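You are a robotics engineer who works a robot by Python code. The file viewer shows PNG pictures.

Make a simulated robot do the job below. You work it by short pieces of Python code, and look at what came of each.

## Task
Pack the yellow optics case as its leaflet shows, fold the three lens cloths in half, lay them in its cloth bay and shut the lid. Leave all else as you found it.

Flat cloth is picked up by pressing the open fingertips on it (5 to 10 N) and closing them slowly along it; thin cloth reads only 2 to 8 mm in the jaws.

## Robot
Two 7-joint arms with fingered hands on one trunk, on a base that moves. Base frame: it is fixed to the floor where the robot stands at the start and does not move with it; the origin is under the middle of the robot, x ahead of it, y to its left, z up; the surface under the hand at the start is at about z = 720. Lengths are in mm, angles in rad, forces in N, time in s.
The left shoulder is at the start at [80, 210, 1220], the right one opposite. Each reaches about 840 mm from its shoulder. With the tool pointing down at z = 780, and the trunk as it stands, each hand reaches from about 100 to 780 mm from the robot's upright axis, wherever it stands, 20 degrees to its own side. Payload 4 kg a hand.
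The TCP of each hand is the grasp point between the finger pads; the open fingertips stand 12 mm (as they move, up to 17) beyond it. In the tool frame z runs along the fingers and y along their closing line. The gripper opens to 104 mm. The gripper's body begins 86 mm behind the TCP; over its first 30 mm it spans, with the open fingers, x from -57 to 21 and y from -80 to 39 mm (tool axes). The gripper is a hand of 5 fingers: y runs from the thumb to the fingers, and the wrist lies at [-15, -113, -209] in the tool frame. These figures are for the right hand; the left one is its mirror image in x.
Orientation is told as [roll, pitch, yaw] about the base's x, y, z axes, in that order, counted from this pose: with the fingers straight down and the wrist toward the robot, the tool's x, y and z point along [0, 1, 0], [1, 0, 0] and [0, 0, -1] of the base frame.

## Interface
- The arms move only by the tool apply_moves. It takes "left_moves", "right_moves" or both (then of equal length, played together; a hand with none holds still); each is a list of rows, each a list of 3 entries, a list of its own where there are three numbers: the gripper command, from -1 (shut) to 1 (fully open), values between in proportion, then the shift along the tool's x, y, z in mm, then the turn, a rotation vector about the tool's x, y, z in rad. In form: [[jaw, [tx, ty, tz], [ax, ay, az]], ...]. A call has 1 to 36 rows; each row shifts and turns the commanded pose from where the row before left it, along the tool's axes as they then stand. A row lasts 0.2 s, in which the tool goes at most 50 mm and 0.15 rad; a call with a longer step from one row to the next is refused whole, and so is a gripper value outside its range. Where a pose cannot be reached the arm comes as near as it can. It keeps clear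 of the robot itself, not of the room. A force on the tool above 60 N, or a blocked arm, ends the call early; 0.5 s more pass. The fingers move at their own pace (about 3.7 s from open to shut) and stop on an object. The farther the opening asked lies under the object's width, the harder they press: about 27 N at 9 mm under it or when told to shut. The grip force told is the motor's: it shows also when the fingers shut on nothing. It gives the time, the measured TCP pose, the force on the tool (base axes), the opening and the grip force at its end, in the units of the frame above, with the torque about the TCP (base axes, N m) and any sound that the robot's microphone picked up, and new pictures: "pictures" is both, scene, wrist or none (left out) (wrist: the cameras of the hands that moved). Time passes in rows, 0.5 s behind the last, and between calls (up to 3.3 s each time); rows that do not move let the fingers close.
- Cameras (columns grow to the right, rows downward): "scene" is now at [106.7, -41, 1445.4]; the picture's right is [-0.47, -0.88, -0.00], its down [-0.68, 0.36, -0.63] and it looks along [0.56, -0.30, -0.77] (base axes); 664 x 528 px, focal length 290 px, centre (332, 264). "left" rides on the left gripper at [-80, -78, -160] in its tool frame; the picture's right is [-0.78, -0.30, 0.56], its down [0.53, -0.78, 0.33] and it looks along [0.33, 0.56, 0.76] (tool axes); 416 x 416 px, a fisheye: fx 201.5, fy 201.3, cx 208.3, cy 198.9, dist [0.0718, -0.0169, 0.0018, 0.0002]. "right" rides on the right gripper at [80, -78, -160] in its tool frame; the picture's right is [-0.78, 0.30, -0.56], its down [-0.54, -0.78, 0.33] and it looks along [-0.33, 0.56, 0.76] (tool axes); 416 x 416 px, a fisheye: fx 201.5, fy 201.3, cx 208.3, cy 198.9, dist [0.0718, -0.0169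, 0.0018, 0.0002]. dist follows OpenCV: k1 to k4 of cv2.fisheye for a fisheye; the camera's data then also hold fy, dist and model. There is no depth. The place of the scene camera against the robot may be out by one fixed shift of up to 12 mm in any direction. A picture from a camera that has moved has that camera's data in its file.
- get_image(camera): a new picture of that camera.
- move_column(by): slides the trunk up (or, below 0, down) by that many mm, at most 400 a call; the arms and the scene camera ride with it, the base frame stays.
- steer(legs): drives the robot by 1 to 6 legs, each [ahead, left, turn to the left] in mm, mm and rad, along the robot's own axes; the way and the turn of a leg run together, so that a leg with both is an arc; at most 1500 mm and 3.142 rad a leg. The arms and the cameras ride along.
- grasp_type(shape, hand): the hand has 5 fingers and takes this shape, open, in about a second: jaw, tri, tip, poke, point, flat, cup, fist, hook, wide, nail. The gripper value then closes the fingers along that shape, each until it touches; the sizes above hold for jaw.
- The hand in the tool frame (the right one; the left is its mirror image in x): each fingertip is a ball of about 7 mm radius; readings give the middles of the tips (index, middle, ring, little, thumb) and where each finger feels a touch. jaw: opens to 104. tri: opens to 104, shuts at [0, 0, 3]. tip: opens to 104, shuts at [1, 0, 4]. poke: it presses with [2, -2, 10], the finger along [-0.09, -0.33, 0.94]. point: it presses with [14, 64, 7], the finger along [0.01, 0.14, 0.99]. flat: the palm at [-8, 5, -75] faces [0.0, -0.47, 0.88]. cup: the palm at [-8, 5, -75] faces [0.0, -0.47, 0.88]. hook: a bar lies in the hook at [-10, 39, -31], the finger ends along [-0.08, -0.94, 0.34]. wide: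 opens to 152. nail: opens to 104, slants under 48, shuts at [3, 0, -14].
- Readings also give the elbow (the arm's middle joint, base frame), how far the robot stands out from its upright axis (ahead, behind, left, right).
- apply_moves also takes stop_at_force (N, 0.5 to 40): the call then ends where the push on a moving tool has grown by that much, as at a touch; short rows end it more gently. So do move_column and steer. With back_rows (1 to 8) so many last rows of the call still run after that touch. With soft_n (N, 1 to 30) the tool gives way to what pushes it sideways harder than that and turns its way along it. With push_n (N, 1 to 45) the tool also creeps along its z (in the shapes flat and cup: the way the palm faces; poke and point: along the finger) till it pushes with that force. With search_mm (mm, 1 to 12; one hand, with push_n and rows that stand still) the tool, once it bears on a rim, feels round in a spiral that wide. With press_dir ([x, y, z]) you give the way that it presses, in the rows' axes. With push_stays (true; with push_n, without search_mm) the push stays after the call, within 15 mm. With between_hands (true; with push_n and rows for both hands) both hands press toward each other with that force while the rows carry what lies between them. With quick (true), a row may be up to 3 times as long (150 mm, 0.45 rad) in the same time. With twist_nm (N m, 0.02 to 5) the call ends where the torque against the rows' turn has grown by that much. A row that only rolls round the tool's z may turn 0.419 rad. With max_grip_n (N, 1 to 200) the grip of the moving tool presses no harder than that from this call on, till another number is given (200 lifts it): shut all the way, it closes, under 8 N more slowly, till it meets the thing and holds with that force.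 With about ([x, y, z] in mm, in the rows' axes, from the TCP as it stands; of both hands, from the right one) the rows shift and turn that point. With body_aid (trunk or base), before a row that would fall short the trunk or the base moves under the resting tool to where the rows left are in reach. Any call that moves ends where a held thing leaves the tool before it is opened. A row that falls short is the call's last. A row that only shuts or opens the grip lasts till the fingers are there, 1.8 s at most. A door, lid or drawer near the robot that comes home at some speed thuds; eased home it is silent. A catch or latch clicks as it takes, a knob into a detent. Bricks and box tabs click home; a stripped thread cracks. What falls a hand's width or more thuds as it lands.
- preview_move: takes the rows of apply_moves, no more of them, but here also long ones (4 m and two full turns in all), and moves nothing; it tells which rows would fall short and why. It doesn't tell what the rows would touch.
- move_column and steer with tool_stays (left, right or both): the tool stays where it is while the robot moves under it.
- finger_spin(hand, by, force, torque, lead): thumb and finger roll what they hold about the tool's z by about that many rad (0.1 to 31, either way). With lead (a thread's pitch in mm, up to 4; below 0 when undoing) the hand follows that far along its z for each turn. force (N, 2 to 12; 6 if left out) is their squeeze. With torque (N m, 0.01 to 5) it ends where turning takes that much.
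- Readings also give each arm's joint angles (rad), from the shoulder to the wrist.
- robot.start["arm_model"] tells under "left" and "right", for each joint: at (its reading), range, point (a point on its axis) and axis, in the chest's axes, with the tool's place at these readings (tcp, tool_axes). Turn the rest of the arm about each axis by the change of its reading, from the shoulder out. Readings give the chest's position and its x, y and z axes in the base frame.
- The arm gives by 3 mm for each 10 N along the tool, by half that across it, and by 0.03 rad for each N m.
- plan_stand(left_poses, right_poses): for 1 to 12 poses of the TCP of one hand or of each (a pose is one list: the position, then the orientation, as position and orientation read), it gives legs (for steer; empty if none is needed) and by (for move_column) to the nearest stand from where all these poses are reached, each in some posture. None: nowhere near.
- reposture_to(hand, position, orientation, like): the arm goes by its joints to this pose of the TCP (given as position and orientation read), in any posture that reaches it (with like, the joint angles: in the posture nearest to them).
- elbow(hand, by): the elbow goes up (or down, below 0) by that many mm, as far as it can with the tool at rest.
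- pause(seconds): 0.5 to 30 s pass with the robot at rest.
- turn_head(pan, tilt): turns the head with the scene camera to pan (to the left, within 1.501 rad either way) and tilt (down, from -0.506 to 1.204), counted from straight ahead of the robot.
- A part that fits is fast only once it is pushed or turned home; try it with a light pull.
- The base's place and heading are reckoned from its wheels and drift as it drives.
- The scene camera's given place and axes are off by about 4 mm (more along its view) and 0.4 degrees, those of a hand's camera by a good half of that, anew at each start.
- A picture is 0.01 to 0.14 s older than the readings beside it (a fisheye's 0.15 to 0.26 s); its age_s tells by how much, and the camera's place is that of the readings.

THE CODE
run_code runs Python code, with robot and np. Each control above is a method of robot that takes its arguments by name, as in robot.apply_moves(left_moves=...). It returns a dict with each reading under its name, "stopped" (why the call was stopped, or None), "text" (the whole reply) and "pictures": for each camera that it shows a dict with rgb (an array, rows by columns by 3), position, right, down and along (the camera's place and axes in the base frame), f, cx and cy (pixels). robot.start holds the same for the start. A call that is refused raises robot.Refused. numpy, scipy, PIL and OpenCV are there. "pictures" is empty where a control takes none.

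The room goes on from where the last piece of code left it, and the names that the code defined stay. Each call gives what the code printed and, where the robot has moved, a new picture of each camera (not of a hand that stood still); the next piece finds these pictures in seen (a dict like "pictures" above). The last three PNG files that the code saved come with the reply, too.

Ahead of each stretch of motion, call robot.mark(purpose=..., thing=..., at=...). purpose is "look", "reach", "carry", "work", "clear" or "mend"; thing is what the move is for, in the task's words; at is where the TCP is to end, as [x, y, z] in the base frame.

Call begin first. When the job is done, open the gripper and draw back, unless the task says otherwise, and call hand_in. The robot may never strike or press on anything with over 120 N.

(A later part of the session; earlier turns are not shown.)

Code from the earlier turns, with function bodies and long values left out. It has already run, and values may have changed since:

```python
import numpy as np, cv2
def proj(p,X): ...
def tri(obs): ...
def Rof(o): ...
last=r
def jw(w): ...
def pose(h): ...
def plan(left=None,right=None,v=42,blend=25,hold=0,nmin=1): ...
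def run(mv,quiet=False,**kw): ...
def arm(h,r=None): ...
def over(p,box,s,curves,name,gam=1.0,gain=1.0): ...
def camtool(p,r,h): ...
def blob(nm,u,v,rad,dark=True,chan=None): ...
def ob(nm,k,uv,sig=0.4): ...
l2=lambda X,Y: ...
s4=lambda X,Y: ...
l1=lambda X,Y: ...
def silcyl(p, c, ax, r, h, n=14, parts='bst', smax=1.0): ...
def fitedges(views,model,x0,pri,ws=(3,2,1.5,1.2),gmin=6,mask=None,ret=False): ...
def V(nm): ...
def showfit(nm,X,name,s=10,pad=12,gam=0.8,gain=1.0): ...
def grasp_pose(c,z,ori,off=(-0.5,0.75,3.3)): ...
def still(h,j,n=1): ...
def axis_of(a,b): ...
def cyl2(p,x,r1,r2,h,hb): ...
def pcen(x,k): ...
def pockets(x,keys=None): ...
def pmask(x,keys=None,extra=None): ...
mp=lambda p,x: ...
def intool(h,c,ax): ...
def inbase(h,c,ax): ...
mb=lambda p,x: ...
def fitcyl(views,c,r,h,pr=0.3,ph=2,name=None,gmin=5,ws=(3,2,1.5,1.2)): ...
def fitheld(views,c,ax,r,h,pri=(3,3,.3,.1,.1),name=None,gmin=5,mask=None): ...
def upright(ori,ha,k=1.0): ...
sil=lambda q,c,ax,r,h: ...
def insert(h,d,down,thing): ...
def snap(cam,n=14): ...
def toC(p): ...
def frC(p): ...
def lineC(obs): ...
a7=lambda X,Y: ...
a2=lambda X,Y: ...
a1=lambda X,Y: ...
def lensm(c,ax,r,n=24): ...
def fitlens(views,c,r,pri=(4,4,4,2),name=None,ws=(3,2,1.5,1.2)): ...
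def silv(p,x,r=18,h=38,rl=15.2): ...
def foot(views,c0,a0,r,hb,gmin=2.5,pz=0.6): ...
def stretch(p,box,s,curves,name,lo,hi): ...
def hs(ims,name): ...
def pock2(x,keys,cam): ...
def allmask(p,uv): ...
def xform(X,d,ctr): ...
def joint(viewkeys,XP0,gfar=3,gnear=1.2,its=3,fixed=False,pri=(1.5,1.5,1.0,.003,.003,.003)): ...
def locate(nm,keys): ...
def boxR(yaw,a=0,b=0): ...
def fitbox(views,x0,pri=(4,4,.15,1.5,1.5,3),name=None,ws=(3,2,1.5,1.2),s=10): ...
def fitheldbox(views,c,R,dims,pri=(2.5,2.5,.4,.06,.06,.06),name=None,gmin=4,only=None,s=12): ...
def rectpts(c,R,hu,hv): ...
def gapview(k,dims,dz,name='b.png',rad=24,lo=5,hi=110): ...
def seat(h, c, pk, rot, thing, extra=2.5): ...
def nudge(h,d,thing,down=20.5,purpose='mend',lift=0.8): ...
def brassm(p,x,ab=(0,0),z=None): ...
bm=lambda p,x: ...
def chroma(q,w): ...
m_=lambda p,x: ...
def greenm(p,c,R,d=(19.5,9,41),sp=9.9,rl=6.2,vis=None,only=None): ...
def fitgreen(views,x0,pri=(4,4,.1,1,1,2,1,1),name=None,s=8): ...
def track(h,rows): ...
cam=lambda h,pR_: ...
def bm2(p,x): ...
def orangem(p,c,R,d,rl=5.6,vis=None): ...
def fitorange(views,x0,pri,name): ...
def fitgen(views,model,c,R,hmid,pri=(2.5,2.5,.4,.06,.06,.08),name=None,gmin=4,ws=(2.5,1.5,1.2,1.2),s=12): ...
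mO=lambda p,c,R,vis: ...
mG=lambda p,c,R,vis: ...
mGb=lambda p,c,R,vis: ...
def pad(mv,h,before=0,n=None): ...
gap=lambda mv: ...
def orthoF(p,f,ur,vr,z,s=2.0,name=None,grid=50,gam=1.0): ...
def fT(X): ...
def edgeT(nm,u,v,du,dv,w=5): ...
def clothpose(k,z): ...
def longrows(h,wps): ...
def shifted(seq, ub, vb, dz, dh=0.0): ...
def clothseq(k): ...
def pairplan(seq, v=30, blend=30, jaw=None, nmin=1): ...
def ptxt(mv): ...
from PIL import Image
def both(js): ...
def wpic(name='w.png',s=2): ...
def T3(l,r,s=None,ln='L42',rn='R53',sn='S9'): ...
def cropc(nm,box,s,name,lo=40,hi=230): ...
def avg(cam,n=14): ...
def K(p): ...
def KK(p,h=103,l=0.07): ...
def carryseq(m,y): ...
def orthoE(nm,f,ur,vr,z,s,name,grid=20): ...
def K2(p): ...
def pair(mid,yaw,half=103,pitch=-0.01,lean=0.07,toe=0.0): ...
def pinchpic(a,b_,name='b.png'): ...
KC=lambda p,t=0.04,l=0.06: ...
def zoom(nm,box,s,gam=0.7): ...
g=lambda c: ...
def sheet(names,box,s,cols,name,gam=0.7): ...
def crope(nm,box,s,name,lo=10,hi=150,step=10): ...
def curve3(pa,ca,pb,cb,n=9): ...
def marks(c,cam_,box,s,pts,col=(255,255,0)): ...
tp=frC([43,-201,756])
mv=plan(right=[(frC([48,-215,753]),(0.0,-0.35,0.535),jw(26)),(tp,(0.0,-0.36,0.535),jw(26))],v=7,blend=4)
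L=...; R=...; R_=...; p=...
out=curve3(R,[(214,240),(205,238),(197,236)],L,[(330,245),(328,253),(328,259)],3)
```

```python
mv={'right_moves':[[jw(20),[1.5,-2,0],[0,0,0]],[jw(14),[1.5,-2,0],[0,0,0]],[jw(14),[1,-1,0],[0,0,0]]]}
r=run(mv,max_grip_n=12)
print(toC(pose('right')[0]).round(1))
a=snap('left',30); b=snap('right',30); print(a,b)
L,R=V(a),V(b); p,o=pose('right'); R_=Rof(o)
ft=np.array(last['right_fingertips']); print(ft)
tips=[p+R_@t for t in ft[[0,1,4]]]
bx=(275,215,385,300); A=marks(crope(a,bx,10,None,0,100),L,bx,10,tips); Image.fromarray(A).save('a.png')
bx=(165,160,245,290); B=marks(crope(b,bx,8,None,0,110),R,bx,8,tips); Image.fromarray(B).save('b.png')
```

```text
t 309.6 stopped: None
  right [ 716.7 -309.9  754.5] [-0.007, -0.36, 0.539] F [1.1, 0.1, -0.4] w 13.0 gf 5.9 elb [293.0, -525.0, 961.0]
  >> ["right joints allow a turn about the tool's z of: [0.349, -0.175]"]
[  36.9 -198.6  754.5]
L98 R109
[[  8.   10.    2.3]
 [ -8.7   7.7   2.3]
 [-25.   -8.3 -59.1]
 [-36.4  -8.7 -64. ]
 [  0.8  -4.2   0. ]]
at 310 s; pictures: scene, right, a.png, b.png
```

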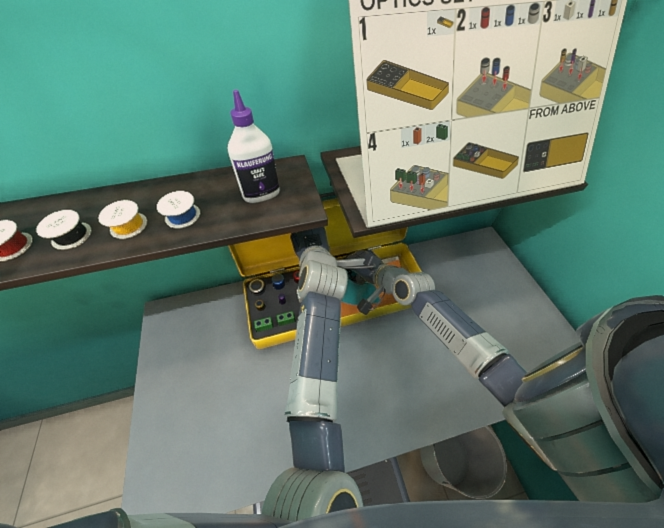

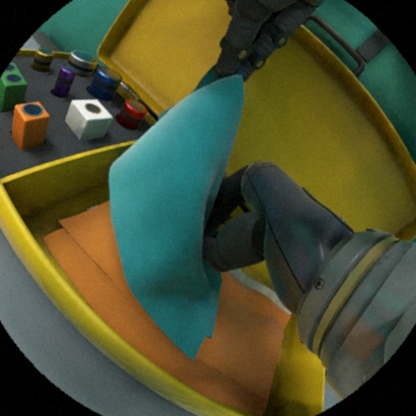

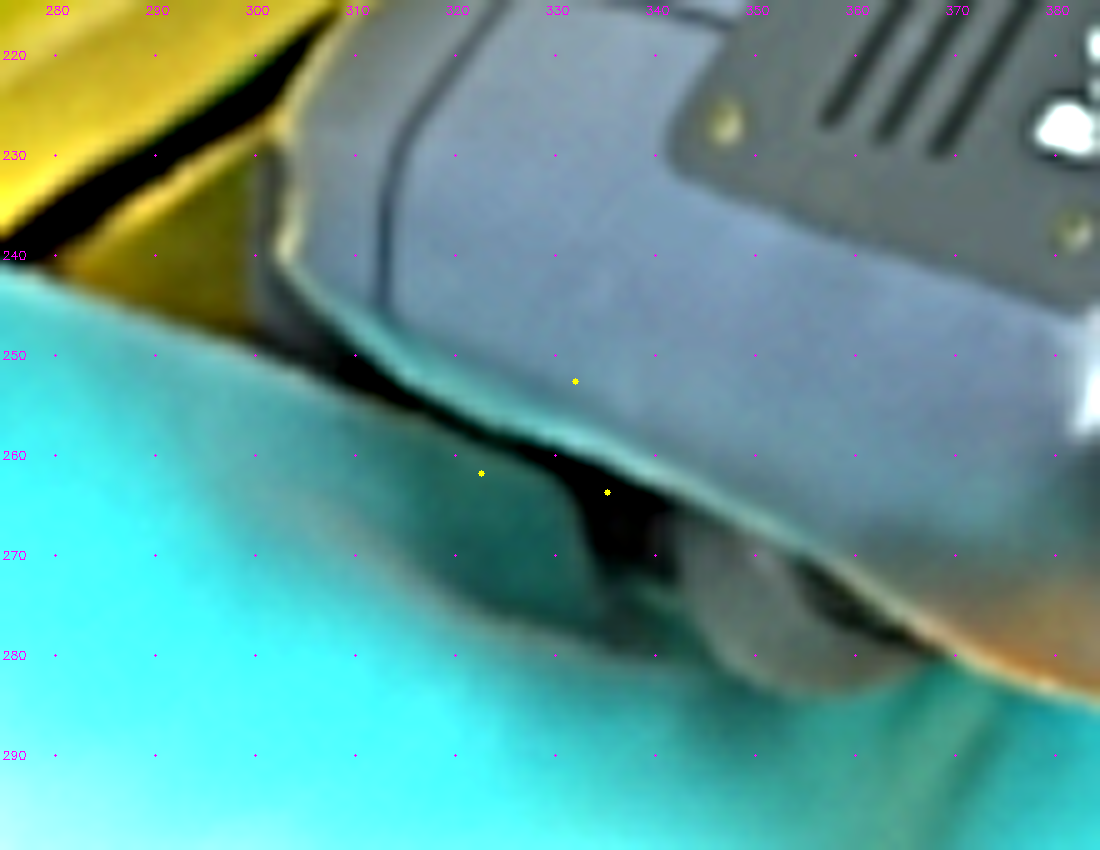

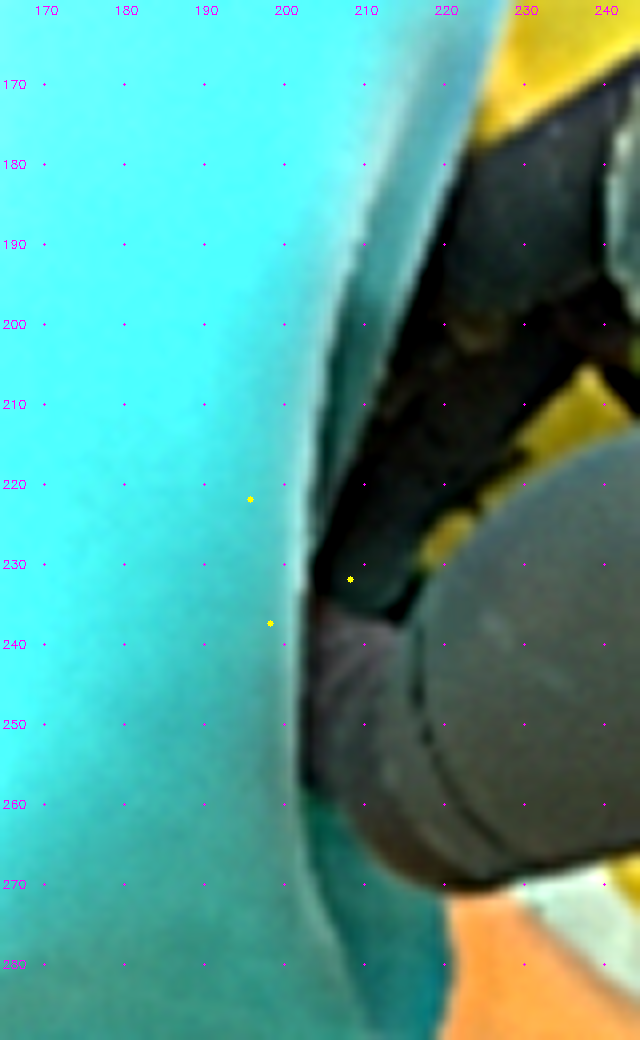

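```python
print(last['text'])
a,b=wpic()
```

```text
time: 309.6
left_position: [721.4, -221.6, 882.8]
left_orientation: [-0.031, -0.41, 0.096]
left_ft_force: [-0.8, 1.5, 1.0]
left_moment: [-0.28, 0.12, -0.2]
left_grip_width: 0.0
left_finger_force: 12.2
left_shape: tri
left_fingertips: [[-7.6, 3.3, 3.4], [6.1, 3.8, 5.2], [25.4, -4.2, -65.0], [36.9, -4.7, -71.0], [1.6, -9.3, 4.0]]
left_joint angles: [1.618, -0.735, -1.862, 1.363, -1.094, -0.599, 0.494]
left_elbow: [234.0, -174.0, 1004.0]
right_position: [716.7, -309.9, 754.5]
right_orientation: [-0.007, -0.36, 0.539]
right_ft_force: [1.1, 0.1, -0.4]
right_moment: [-0.07, -0.06, -0.04]
right_grip_width: 13.0
right_finger_force: 5.9
right_shape: tri
right_fingertips: [[8.0, 10.0, 2.3], [-8.7, 7.7, 2.3], [-25.0, -8.3, -59.1], [-36.4, -8.7, -64.0], [0.8, -4.2, 0.0]]
right_joint angles: [-1.766, -0.447, 1.435, 1.388, 0.862, -0.375, -0.487]
right_elbow: [293.0, -525.0, 961.0]
right joints allow a turn about the tool's z of: [0.349, -0.175]
trunk travel left (down, up): [-605.0, 235.0]
robot x, y, heading: [168.1, -196.2, 0.121]
stands out: [580.0, 270.0, 290.0, 410.0]
chest position: [168.6, -195.7, 1230.1]
chest axes: [[0.9928, 0.1195, -0.0018], [-0.1195, 0.9928, 0.0013], [0.002, -0.0011, 1.0]]
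head pan, tilt: [-0.25, 0.949]
at 310 s; pictures: w.png
```

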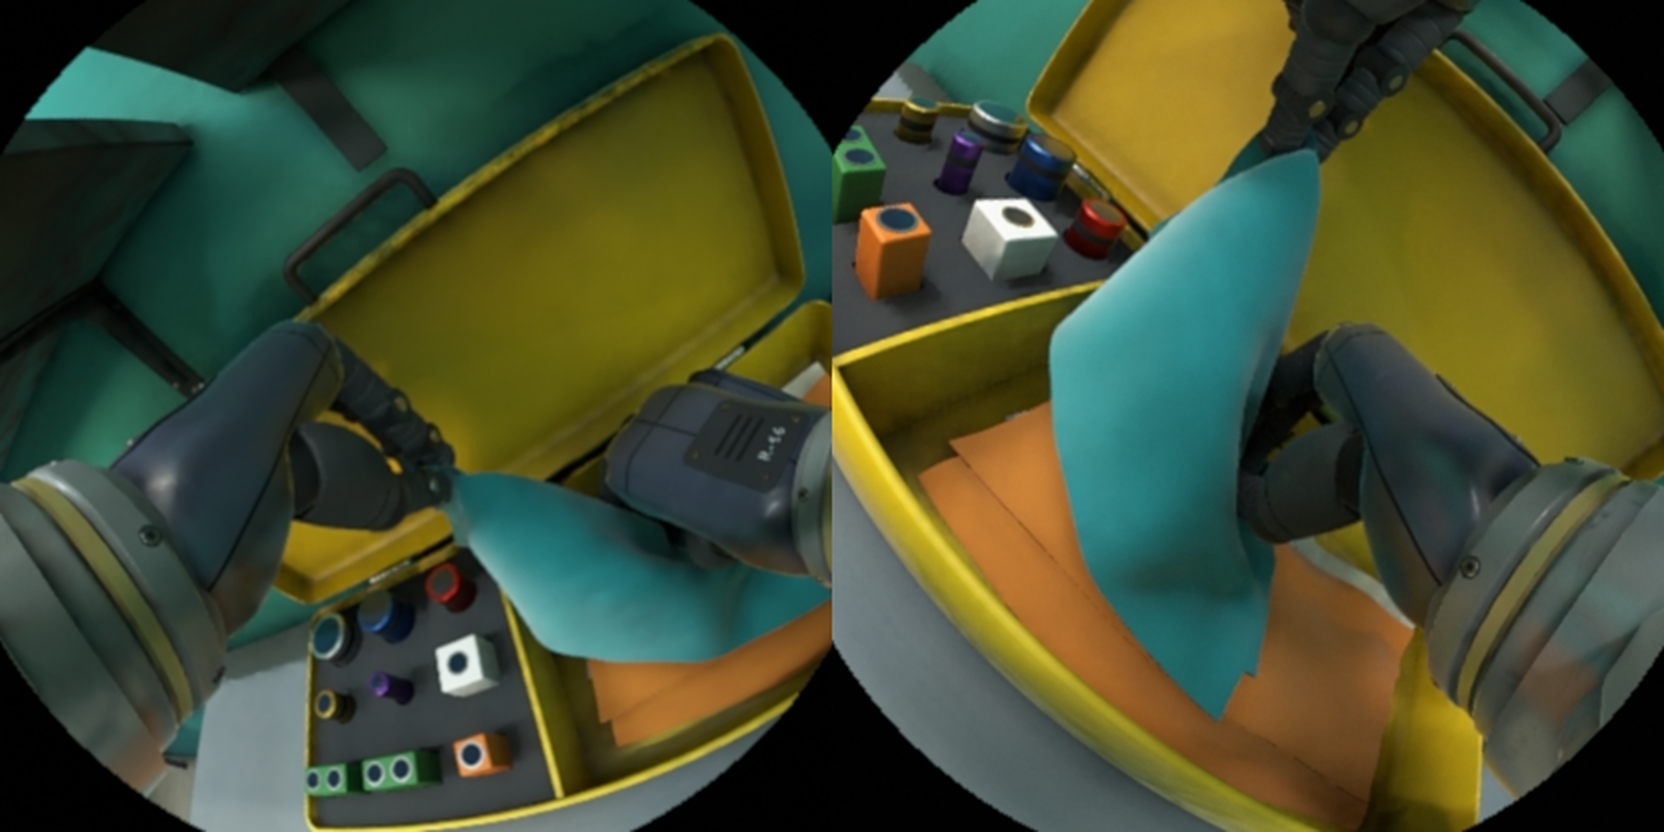

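```python
r=run(still('right',-1),max_grip_n=12); print(last['right_fingertips'])
tpR=frC([30,-228,790]); tpL=frC([40,-114,880])
mv=plan(left=[(tpL,(-0.04,-0.37,0.10),-1)],right=[(frC([34,-204,772]),(0.0,-0.36,0.53),-1),(tpR,(0.04,-0.36,0.48),-1)],v=12,blend=10)
print(ptxt(mv),gap(mv))
robot.mark(purpose="mend",thing="teal lens cloth",at=tpR.round().tolist())
r=run(mv); print(last['right_fingertips'])
a,b=wpic(); print(a,b)
```

```text
t 311.0 stopped: None
  right [ 716.9 -310.1  754.5] [-0.007, -0.36, 0.539] F [1.1, -0.2, -0.3] w 5.6 gf 12.4 elb [293.0, -525.0, 961.0]
  >> ["right joints allow a turn about the tool's z of: [0.349, -0.175]"]
[[7.7, 9.2, 2.9], [-10.3, 5.4, 2.0], [-24.8, -5.3, -65.3], [-37.2, -5.5, -70.1], [-0.6, -3.1, 0.5]]
every row is in reach 93.39136752604182
t 312.9 stopped: None
  left [ 706.9 -225.8  880.6] [-0.037, -0.368, 0.105] F [0.5, 1.7, 0.3] w 0.0 gf 11.2 elb [227.0, -176.0, 1006.1]
  right [ 714.5 -340.3  789.1] [0.033, -0.361, 0.48] F [1.2, 0.1, -0.6] w 4.8 gf 12.3 elb [279.0, -538.0, 967.0]
  >> ["left joints allow a turn about the tool's z of: [1.047, -1.222]", "right joints allow a turn about the tool's z of: [1.571, -0.524]"]
[[7.8, 9.3, 4.6], [-9.2, 4.8, 1.6], [-25.5, -3.7, -65.3], [-37.1, -4.9, -70.9], [0.4, -3.0, 0.1]]
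L100 R111
at 315 s; pictures: scene, right, left, w.png
```

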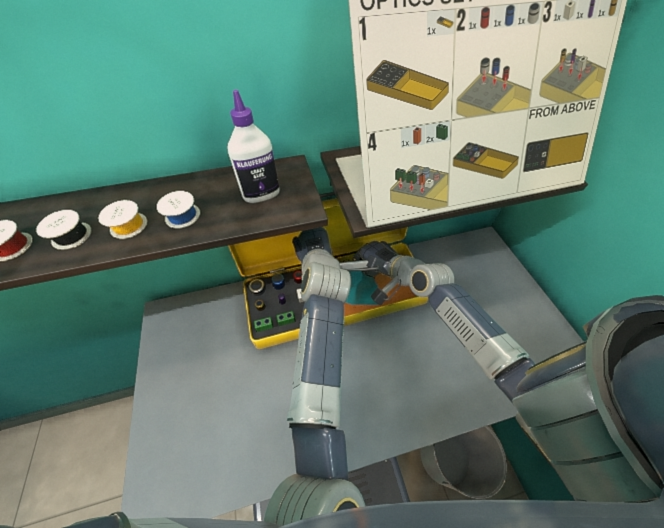

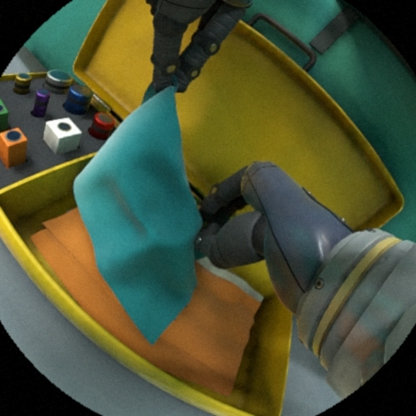

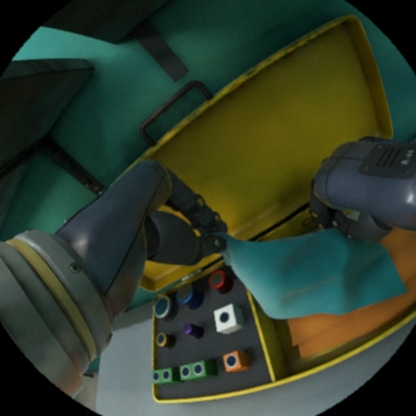

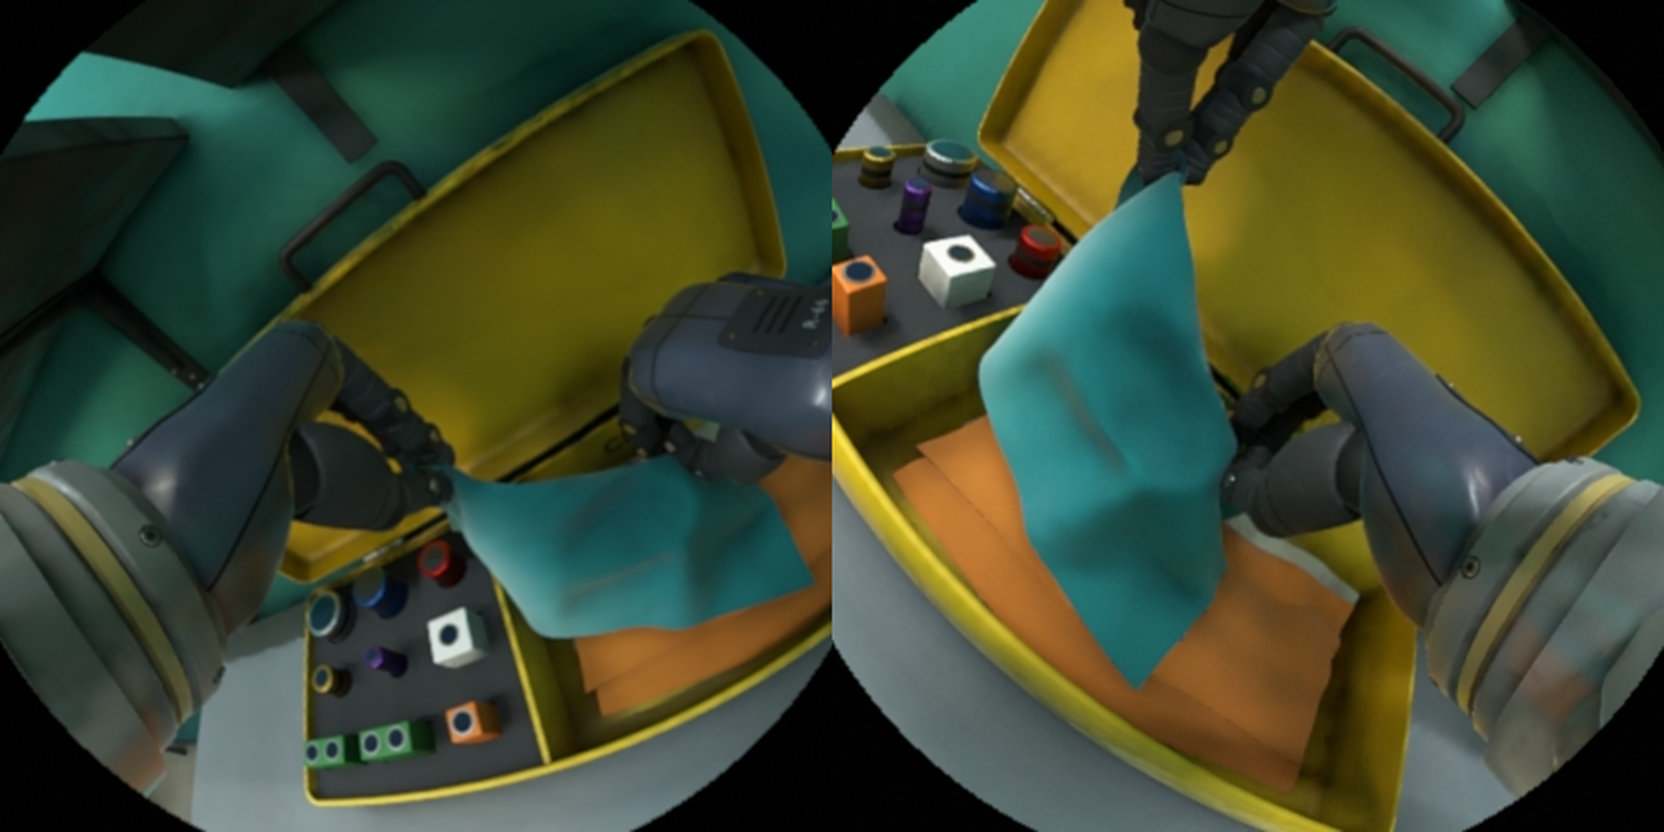

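```python
a=snap('left',30); b=snap('right',30); print(a,b)
L,R=V(a),V(b); p,o=pose('right'); R_=Rof(o)
ft=np.array(last['right_fingertips'])
tips=[p+R_@t for t in ft[[0,1,4]]]
bx=(295,190,416,310); A=marks(crope(a,bx,9,None,0,130),L,bx,9,tips); Image.fromarray(A).save('a.png')
bx=(140,170,245,350); B=marks(crope(b,bx,7,None,0,130),R,bx,7,tips); Image.fromarray(B).save('b.png')
s=snap('scene'); crope(s,(325,235,425,320),11,'c.png',10,190); print(s)
```

```text
L101 R112
S19
at 326 s; pictures: a.png, b.png, c.png
```

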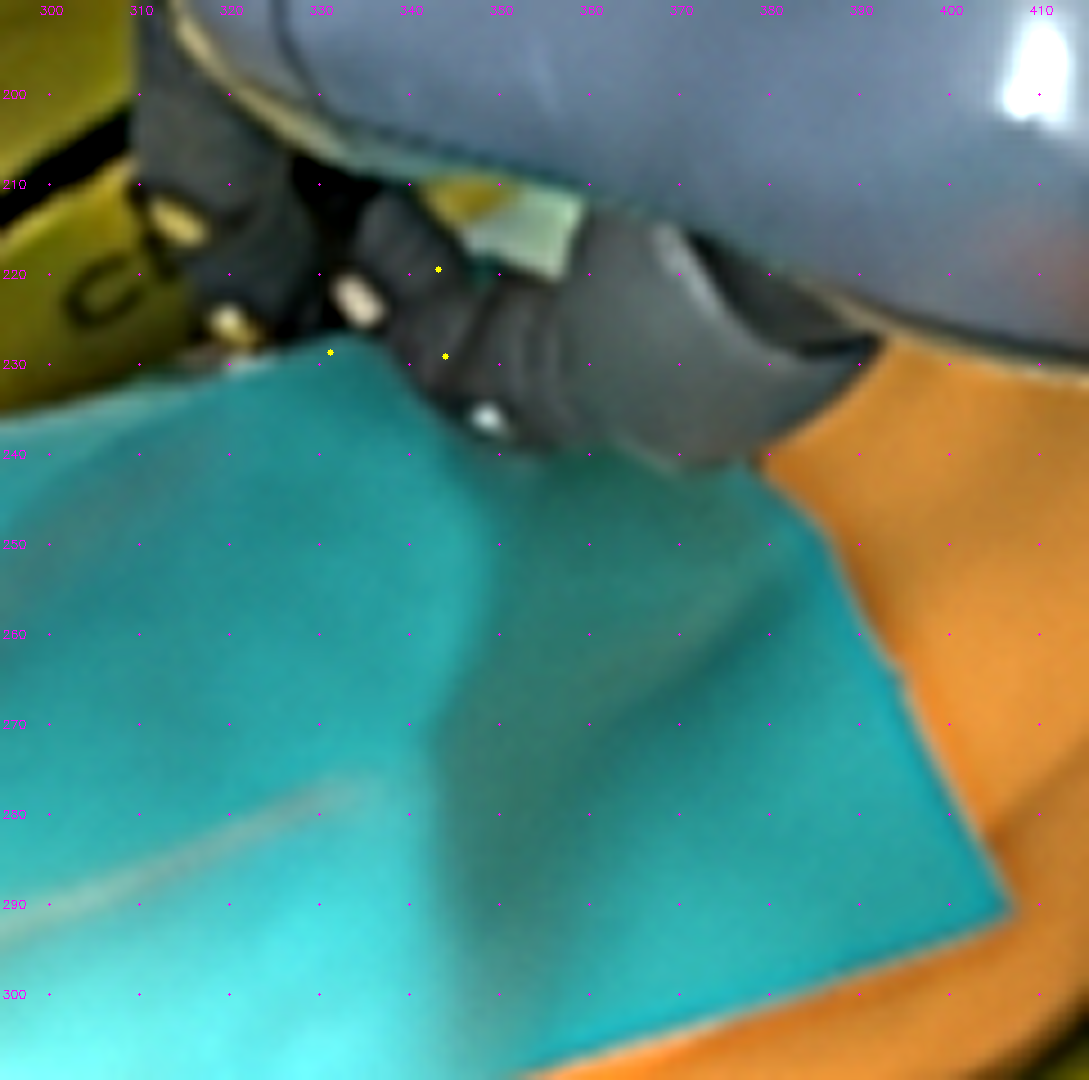

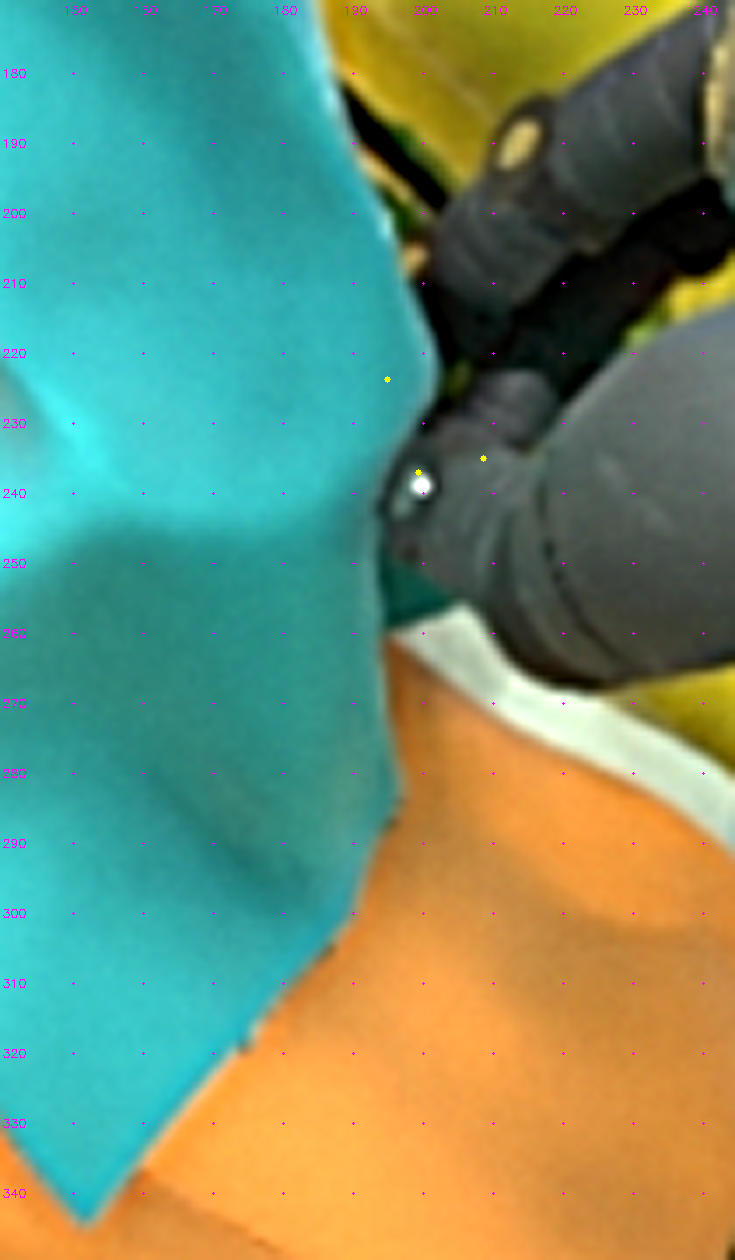

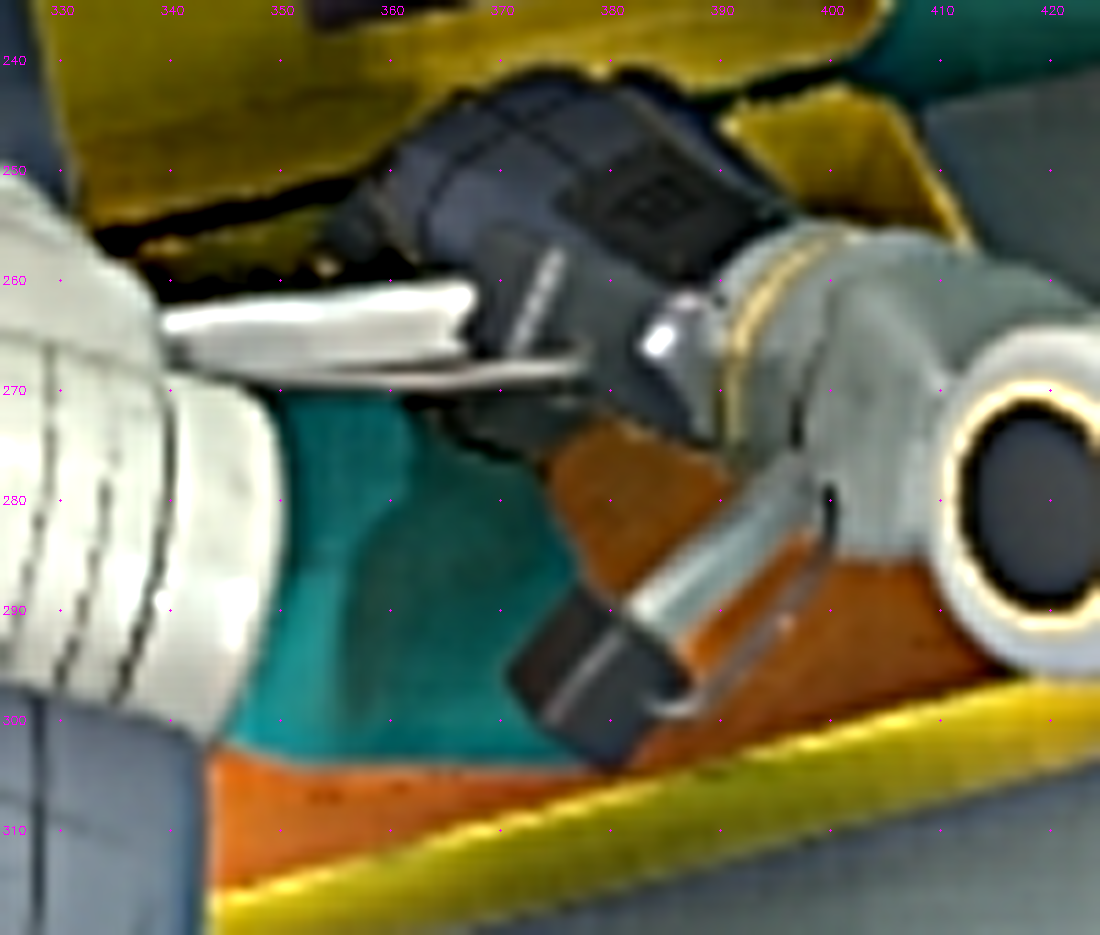

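```python
mv=plan(left=[(frC([-45,-160,908]),(-0.08,-0.27,0.05),-1)],right=[(frC([0,-262,840]),(0.07,-0.32,0.46),-1),(frC([-45,-312,908]),(0.10,-0.27,0.43),-1)],v=16,blend=30)
print(ptxt(mv),gap(mv),len(mv['left_moves']))
print([round(np.linalg.norm(a_[0]-b_[0])) for a_,b_ in zip(track('left',mv['left_moves']),track('right',mv['right_moves']))])
```

```text
every row is in reach 60.30384409092038 13
[146, 144, 142, 140, 139, 139, 140, 141, 143, 146, 149, 151, 152]
at 330 s; pictures: scene
```

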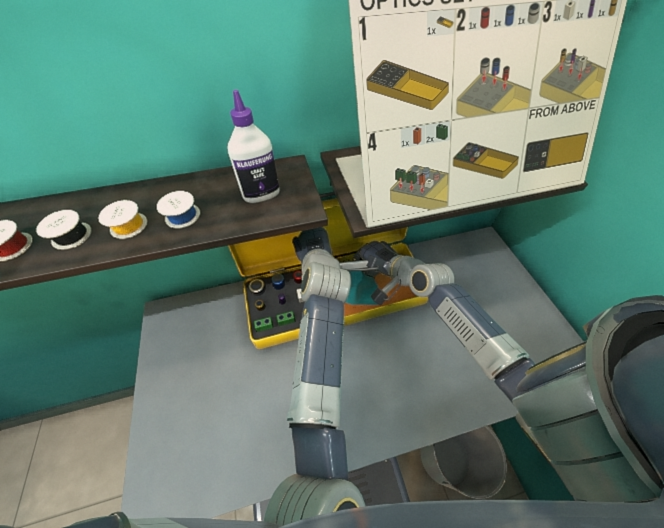

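```python
mv=plan(left=[(frC([-45,-160,908]),(-0.11,-0.27,0.0),-1)],right=[(frC([0,-266,840]),(0.10,-0.32,0.49),-1),(frC([-45,-313,908]),(0.13,-0.27,0.47),-1)],v=16,blend=30)
print(ptxt(mv),gap(mv),len(mv['left_moves']))
print([round(np.linalg.norm(a_[0]-b_[0])) for a_,b_ in zip(track('left',mv['left_moves']),track('right',mv['right_moves']))])
if gap(mv)>66 and 'every row' in ptxt(mv):
    robot.mark(purpose="mend",thing="teal lens cloth",at=frC([-45,-313,908]).round().tolist())
    r=run(mv); print(last['right_fingertips'])
    a,b=wpic(); print(a,b)
```

```text
every row is in reach 75.72162515433148 13
[146, 145, 143, 142, 142, 142, 143, 144, 145, 147, 150, 152, 153]
t 336.3 stopped: None
  left [ 629.  -284.4  907.3] [-0.108, -0.272, 0.0] F [-0.2, 1.8, 0.4] w 0.0 gf 11.7 elb [178.0, -175.0, 1009.0]
  right [ 654.2 -435.9  908.3] [0.134, -0.269, 0.469] F [-0.4, 0.2, -1.2] w 4.8 gf 11.6 elb [237.0, -614.0, 1029.0]
  >> ["left joints allow a turn about the tool's z of: [1.571, -1.745]", "right joints allow a turn about the tool's z of: [1.396, -1.222]"]
[[7.8, 9.3, 4.6], [-9.2, 4.8, 1.6], [-25.5, -3.7, -65.3], [-37.1, -4.9, -70.9], [0.4, -3.0, 0.1]]
L102 R113
at 337 s; pictures: scene, right, left, w.png
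```

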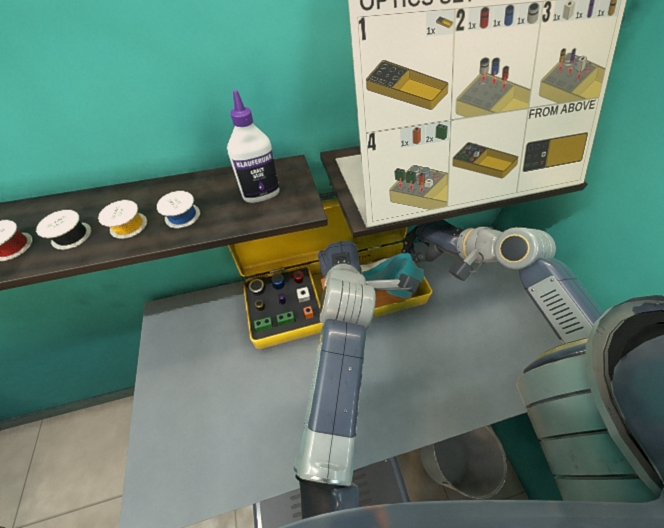

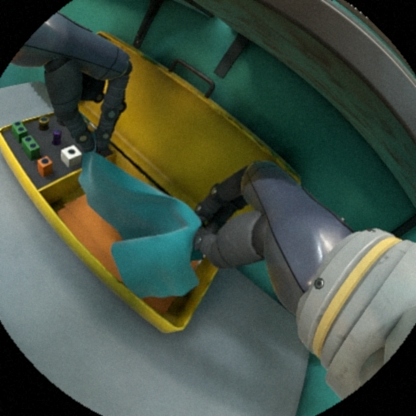

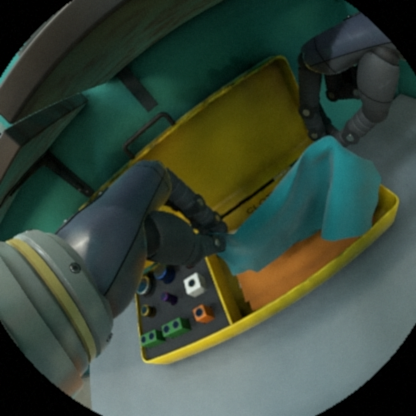

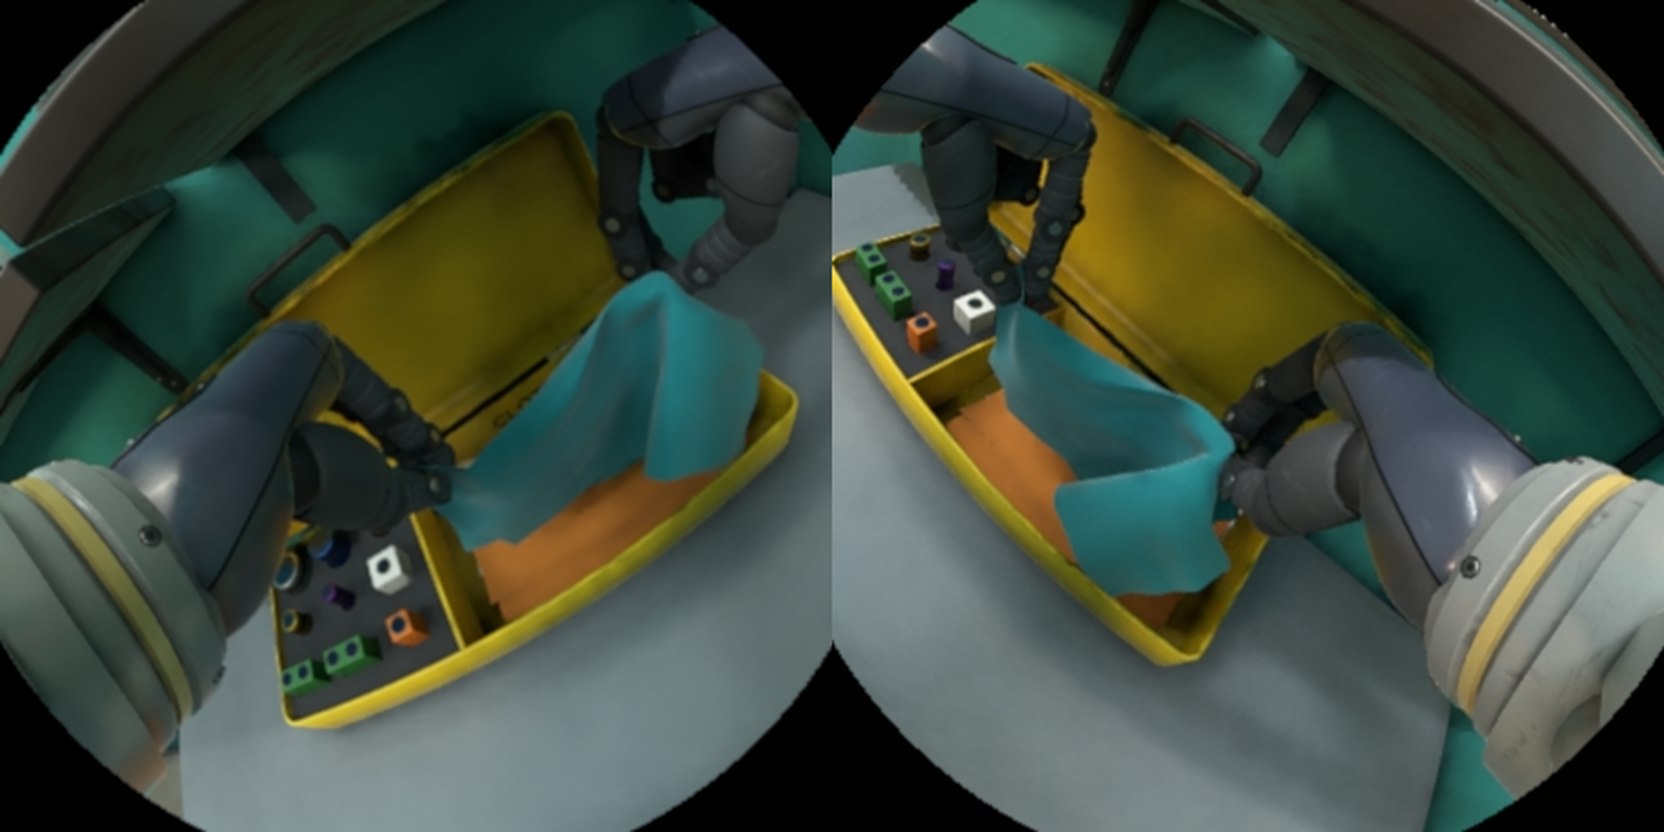

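```python
a=snap('left',20); b=snap('right',20); print(a,b)
crope(a,(205,115,405,295),6,'a.png',0,170,step=20); crope(b,(65,135,225,315),6,'b.png',0,170,step=20)
s=snap('scene',10); crope(s,(335,225,445,320),10,'c.png',10,190); print(s)
```

```text
L103 R114
S20
at 337 s; pictures: a.png, b.png, c.png
```

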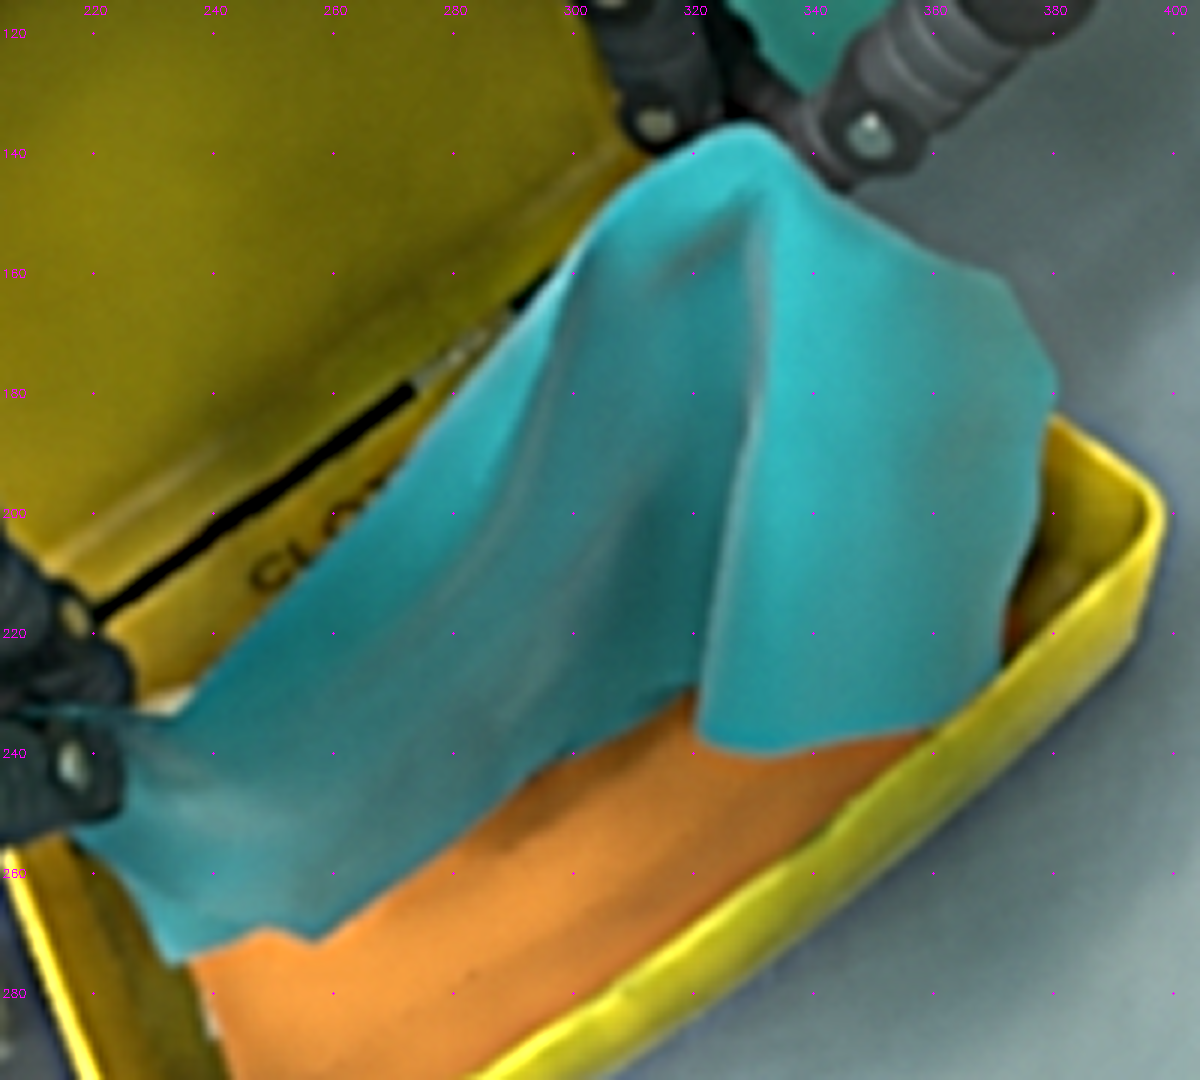

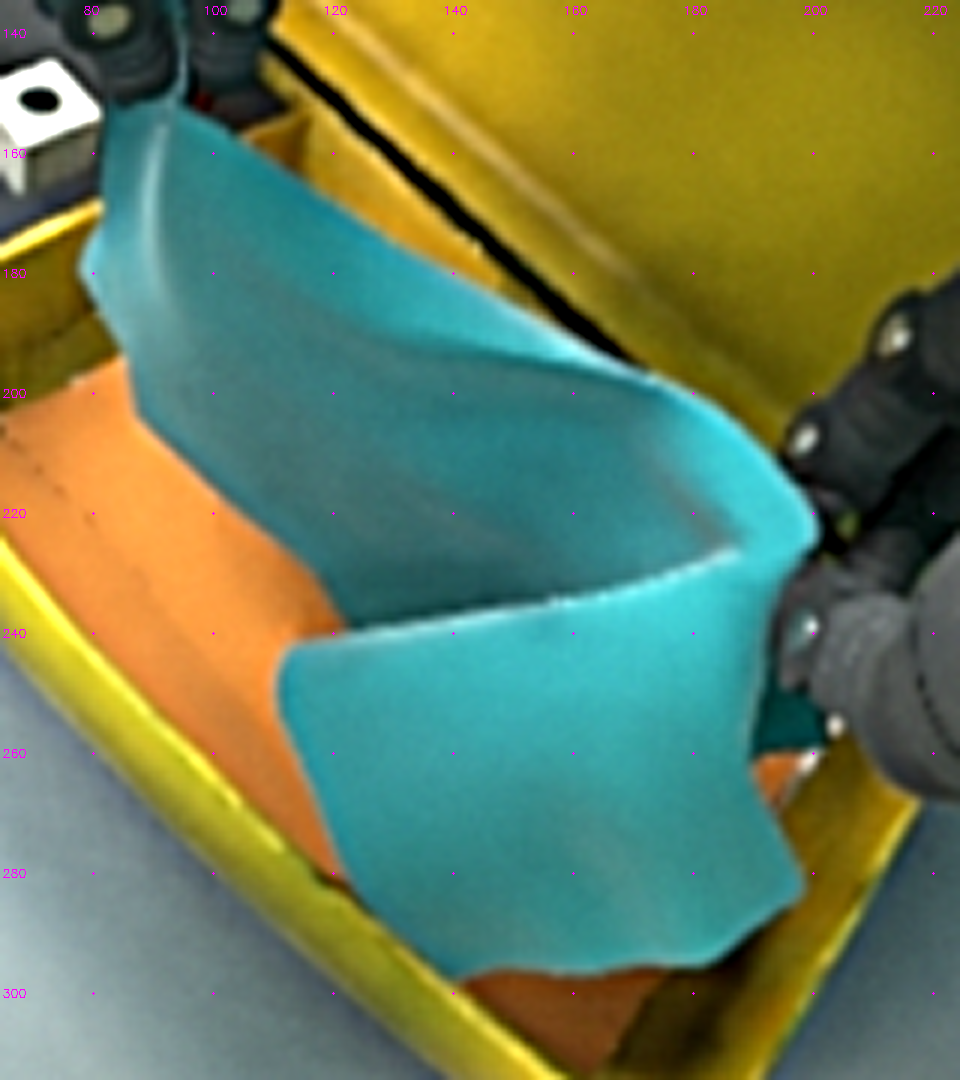

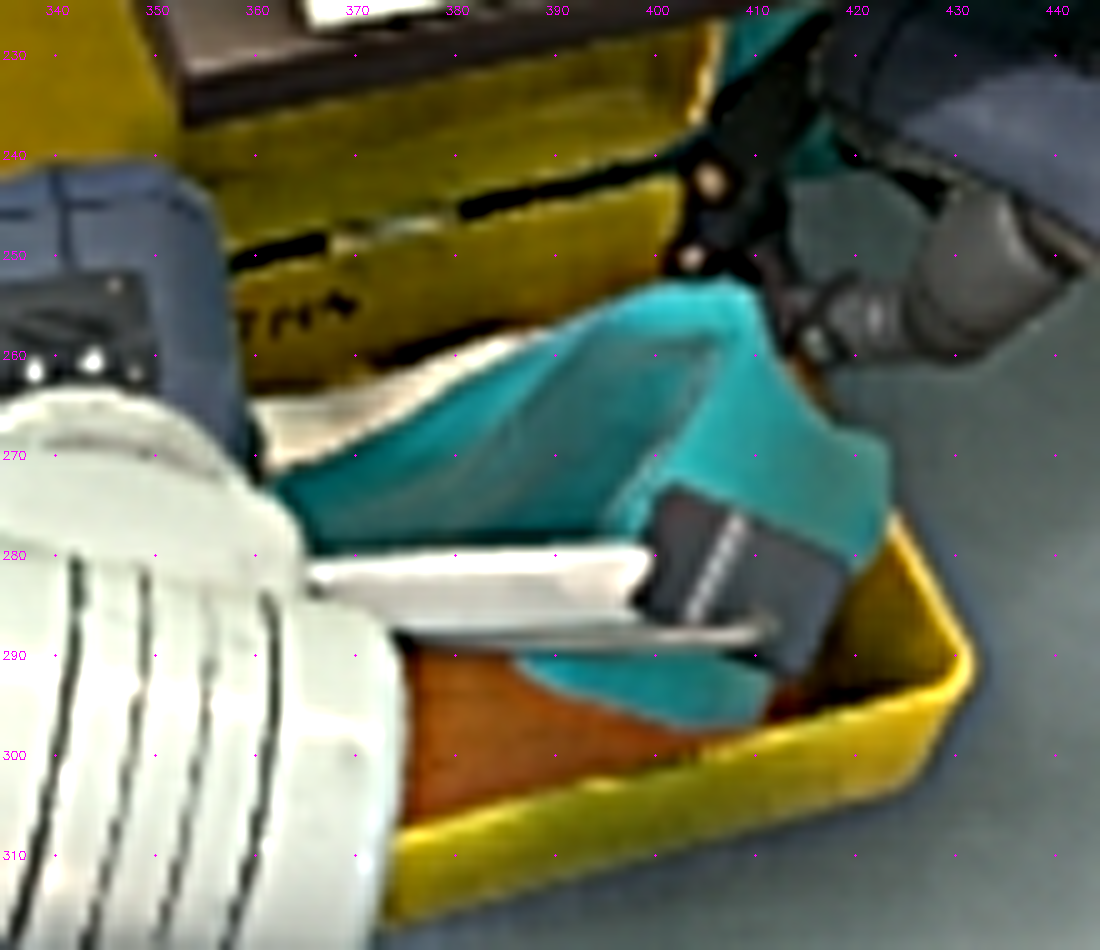

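```python
L,R,S=V('L103'),V('R114'),V('S20')
print('cams',toC(L['position']).round(),toC(R['position']).round())
pl=pose('left')[0]; pr=pose('right')[0]
for nm,l,r_ in [('pleatbot',(321,236),(112,243)),('A',(233,275),(78,179)),('A2',(257,271),(87,202)),('bump1',(371,161),(198,281)),('bump2',(380,178),(183,295)),('N',(369,229),(141,297)),('peak',(329,135),(200,221)),('pleat top',(331,146),(187,226))]:
    X,e=tri([(L,*l),(R,*r_)]); print(nm,toC(X).round(),e,proj(S,X).round(1),np.linalg.norm(X-pl).round(),np.linalg.norm(X-pr).round())
print('ridge'); curve3(L,[(233,234),(260,205),(285,175),(300,157),(310,144),(329,135)],R,[(95,151),(130,175),(160,191),(182,201),(195,212),(201,222)],8)
print('near edge'); curve3(L,[(233,275),(248,269),(257,271),(280,254),(295,242),(320,229)],R,[(78,179),(85,193),(87,202),(100,216),(116,229),(122,238)],7);
```

```text
cams [-173. -202. 1046.] [-177. -298. 1052.]
pleatbot [ -80. -248.  840.] [array([0.7, 1. ]), array([ 0.8, -0.8])] [385.6 290.4] 116.0 101.0
A [ -38. -133.  810.] [array([-0.2, -0.3]), array([-0.2,  0.2])] [334.8 293.5] 101.0 205.0
A2 [ -39. -160.  784.] [array([-0.2, -0.2]), array([-0.2,  0.2])] [344.7 296.3] 124.0 198.0
bump1 [ -59. -347.  863.] [array([-0.4, -0.5]), array([-0.4,  0.5])] [421.6 268.7] 193.0 59.0
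bump2 [ -75. -345.  847.] [array([-0.1, -0.1]), array([-0.1,  0.1])] [422.2 277.8] 197.0 76.0
N [ -88. -314.  787.] [array([-0.7, -1. ]), array([-0.8,  0.9])] [407.6 297.4] 200.0 130.0
peak [ -44. -304.  920.] [array([-0.3, -0.4]), array([-0.3,  0.4])] [408.  253.4] 145.0 15.0
pleat top [ -52. -298.  914.] [array([0.5, 0.6]), array([ 0.5, -0.6])] [406.5 258.4] 139.0 18.0
ridge
[233. 234.] [ 95. 151.] [ -57. -177.  906.] 0.99 21.0
[246.6 219.4] [102.9 156.4] [ -62. -195.  917.] 0.04 40.0
[260.2 204.8] [120.8 168.7] [ -52. -212.  909.] 0.01 53.0
[272.9 189.5] [139.3 179.9] [ -42. -231.  905.] 0.02 71.0
[285.7 174.2] [154.6 188.1] [ -40. -249.  909.] 0.03 90.0
[298.4 158.9] [168.6 194.9] [ -42. -266.  918.] 0.01 107.0
[311.  143.5] [184.  202.7] [ -44. -282.  925.] 0.0 124.0
[329. 135.] [167.  194.2] [ -82. -274.  957.] 0.01 130.0
near edge
[233. 275.] [ 78.9 180.8] [ -33. -131.  801.] 0.04 111.0
[248.7 269.2] [ 84.3 191.7] [ -42. -155.  807.] 0.01 101.0
[263.8 266. ] [ 98.3 214.2] [ -12. -166.  733.] 0.0 178.0
[277.4 256. ] [120.  235.1] [  52. -192.  610.] 0.0 314.0
[290.6 245.5] [117.5 231.3] [ -25. -221.  762.] 0.01 159.0
[305.  236.8] [121.2 236.7] [ -47. -240.  800.] 0.0 134.0
[320. 229.] [100. 216.] [-100. -238.  900.] 1.23 95.0
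at 337 s; pictures: none, as the robot has not moved
```

```python
mv=plan(left=[(frC([-45,-175,917]),(-0.12,-0.27,-0.02),-1)],right=[(frC([-45,-340,893]),(0.0,-0.27,0.40),-1)],v=9)
print(ptxt(mv),gap(mv),len(mv['left_moves']))
print([round(np.linalg.norm(a_[0]-b_[0])) for a_,b_ in zip(track('left',mv['left_moves']),track('right',mv['right_moves']))])
if gap(mv)>63 and 'every row' in ptxt(mv):
    robot.mark(purpose="mend",thing="teal lens cloth",at=frC([-45,-340,893]).round().tolist())
    r=run(mv); print(last['right_fingertips'])
    a,b=wpic(); print(a,b)
```

```text
every row is in reach 84.05943660526148 9
[154, 155, 157, 159, 161, 163, 165, 166, 167]
t 339.3 stopped: None
  left [ 632.  -299.3  917.3] [-0.122, -0.276, -0.021] F [-0.7, 1.9, -0.4] w 0.0 gf 12.0 elb [182.0, -183.0, 1016.0]
  right [ 656.8 -462.   893.4] [0.002, -0.272, 0.396] F [-1.0, -0.4, -0.4] w 4.8 gf 11.7 elb [218.0, -600.0, 1019.0]
  >> ["left joints allow a turn about the tool's z of: [1.571, -1.571]", "right joints allow a turn about the tool's z of: [1.745, -1.396]"]
[[7.8, 9.3, 4.6], [-9.2, 4.8, 1.6], [-25.5, -3.7, -65.3], [-37.1, -4.9, -70.9], [0.5, -2.0, 0.4]]
L104 R115
at 340 s; pictures: scene, right, left, w.png
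```

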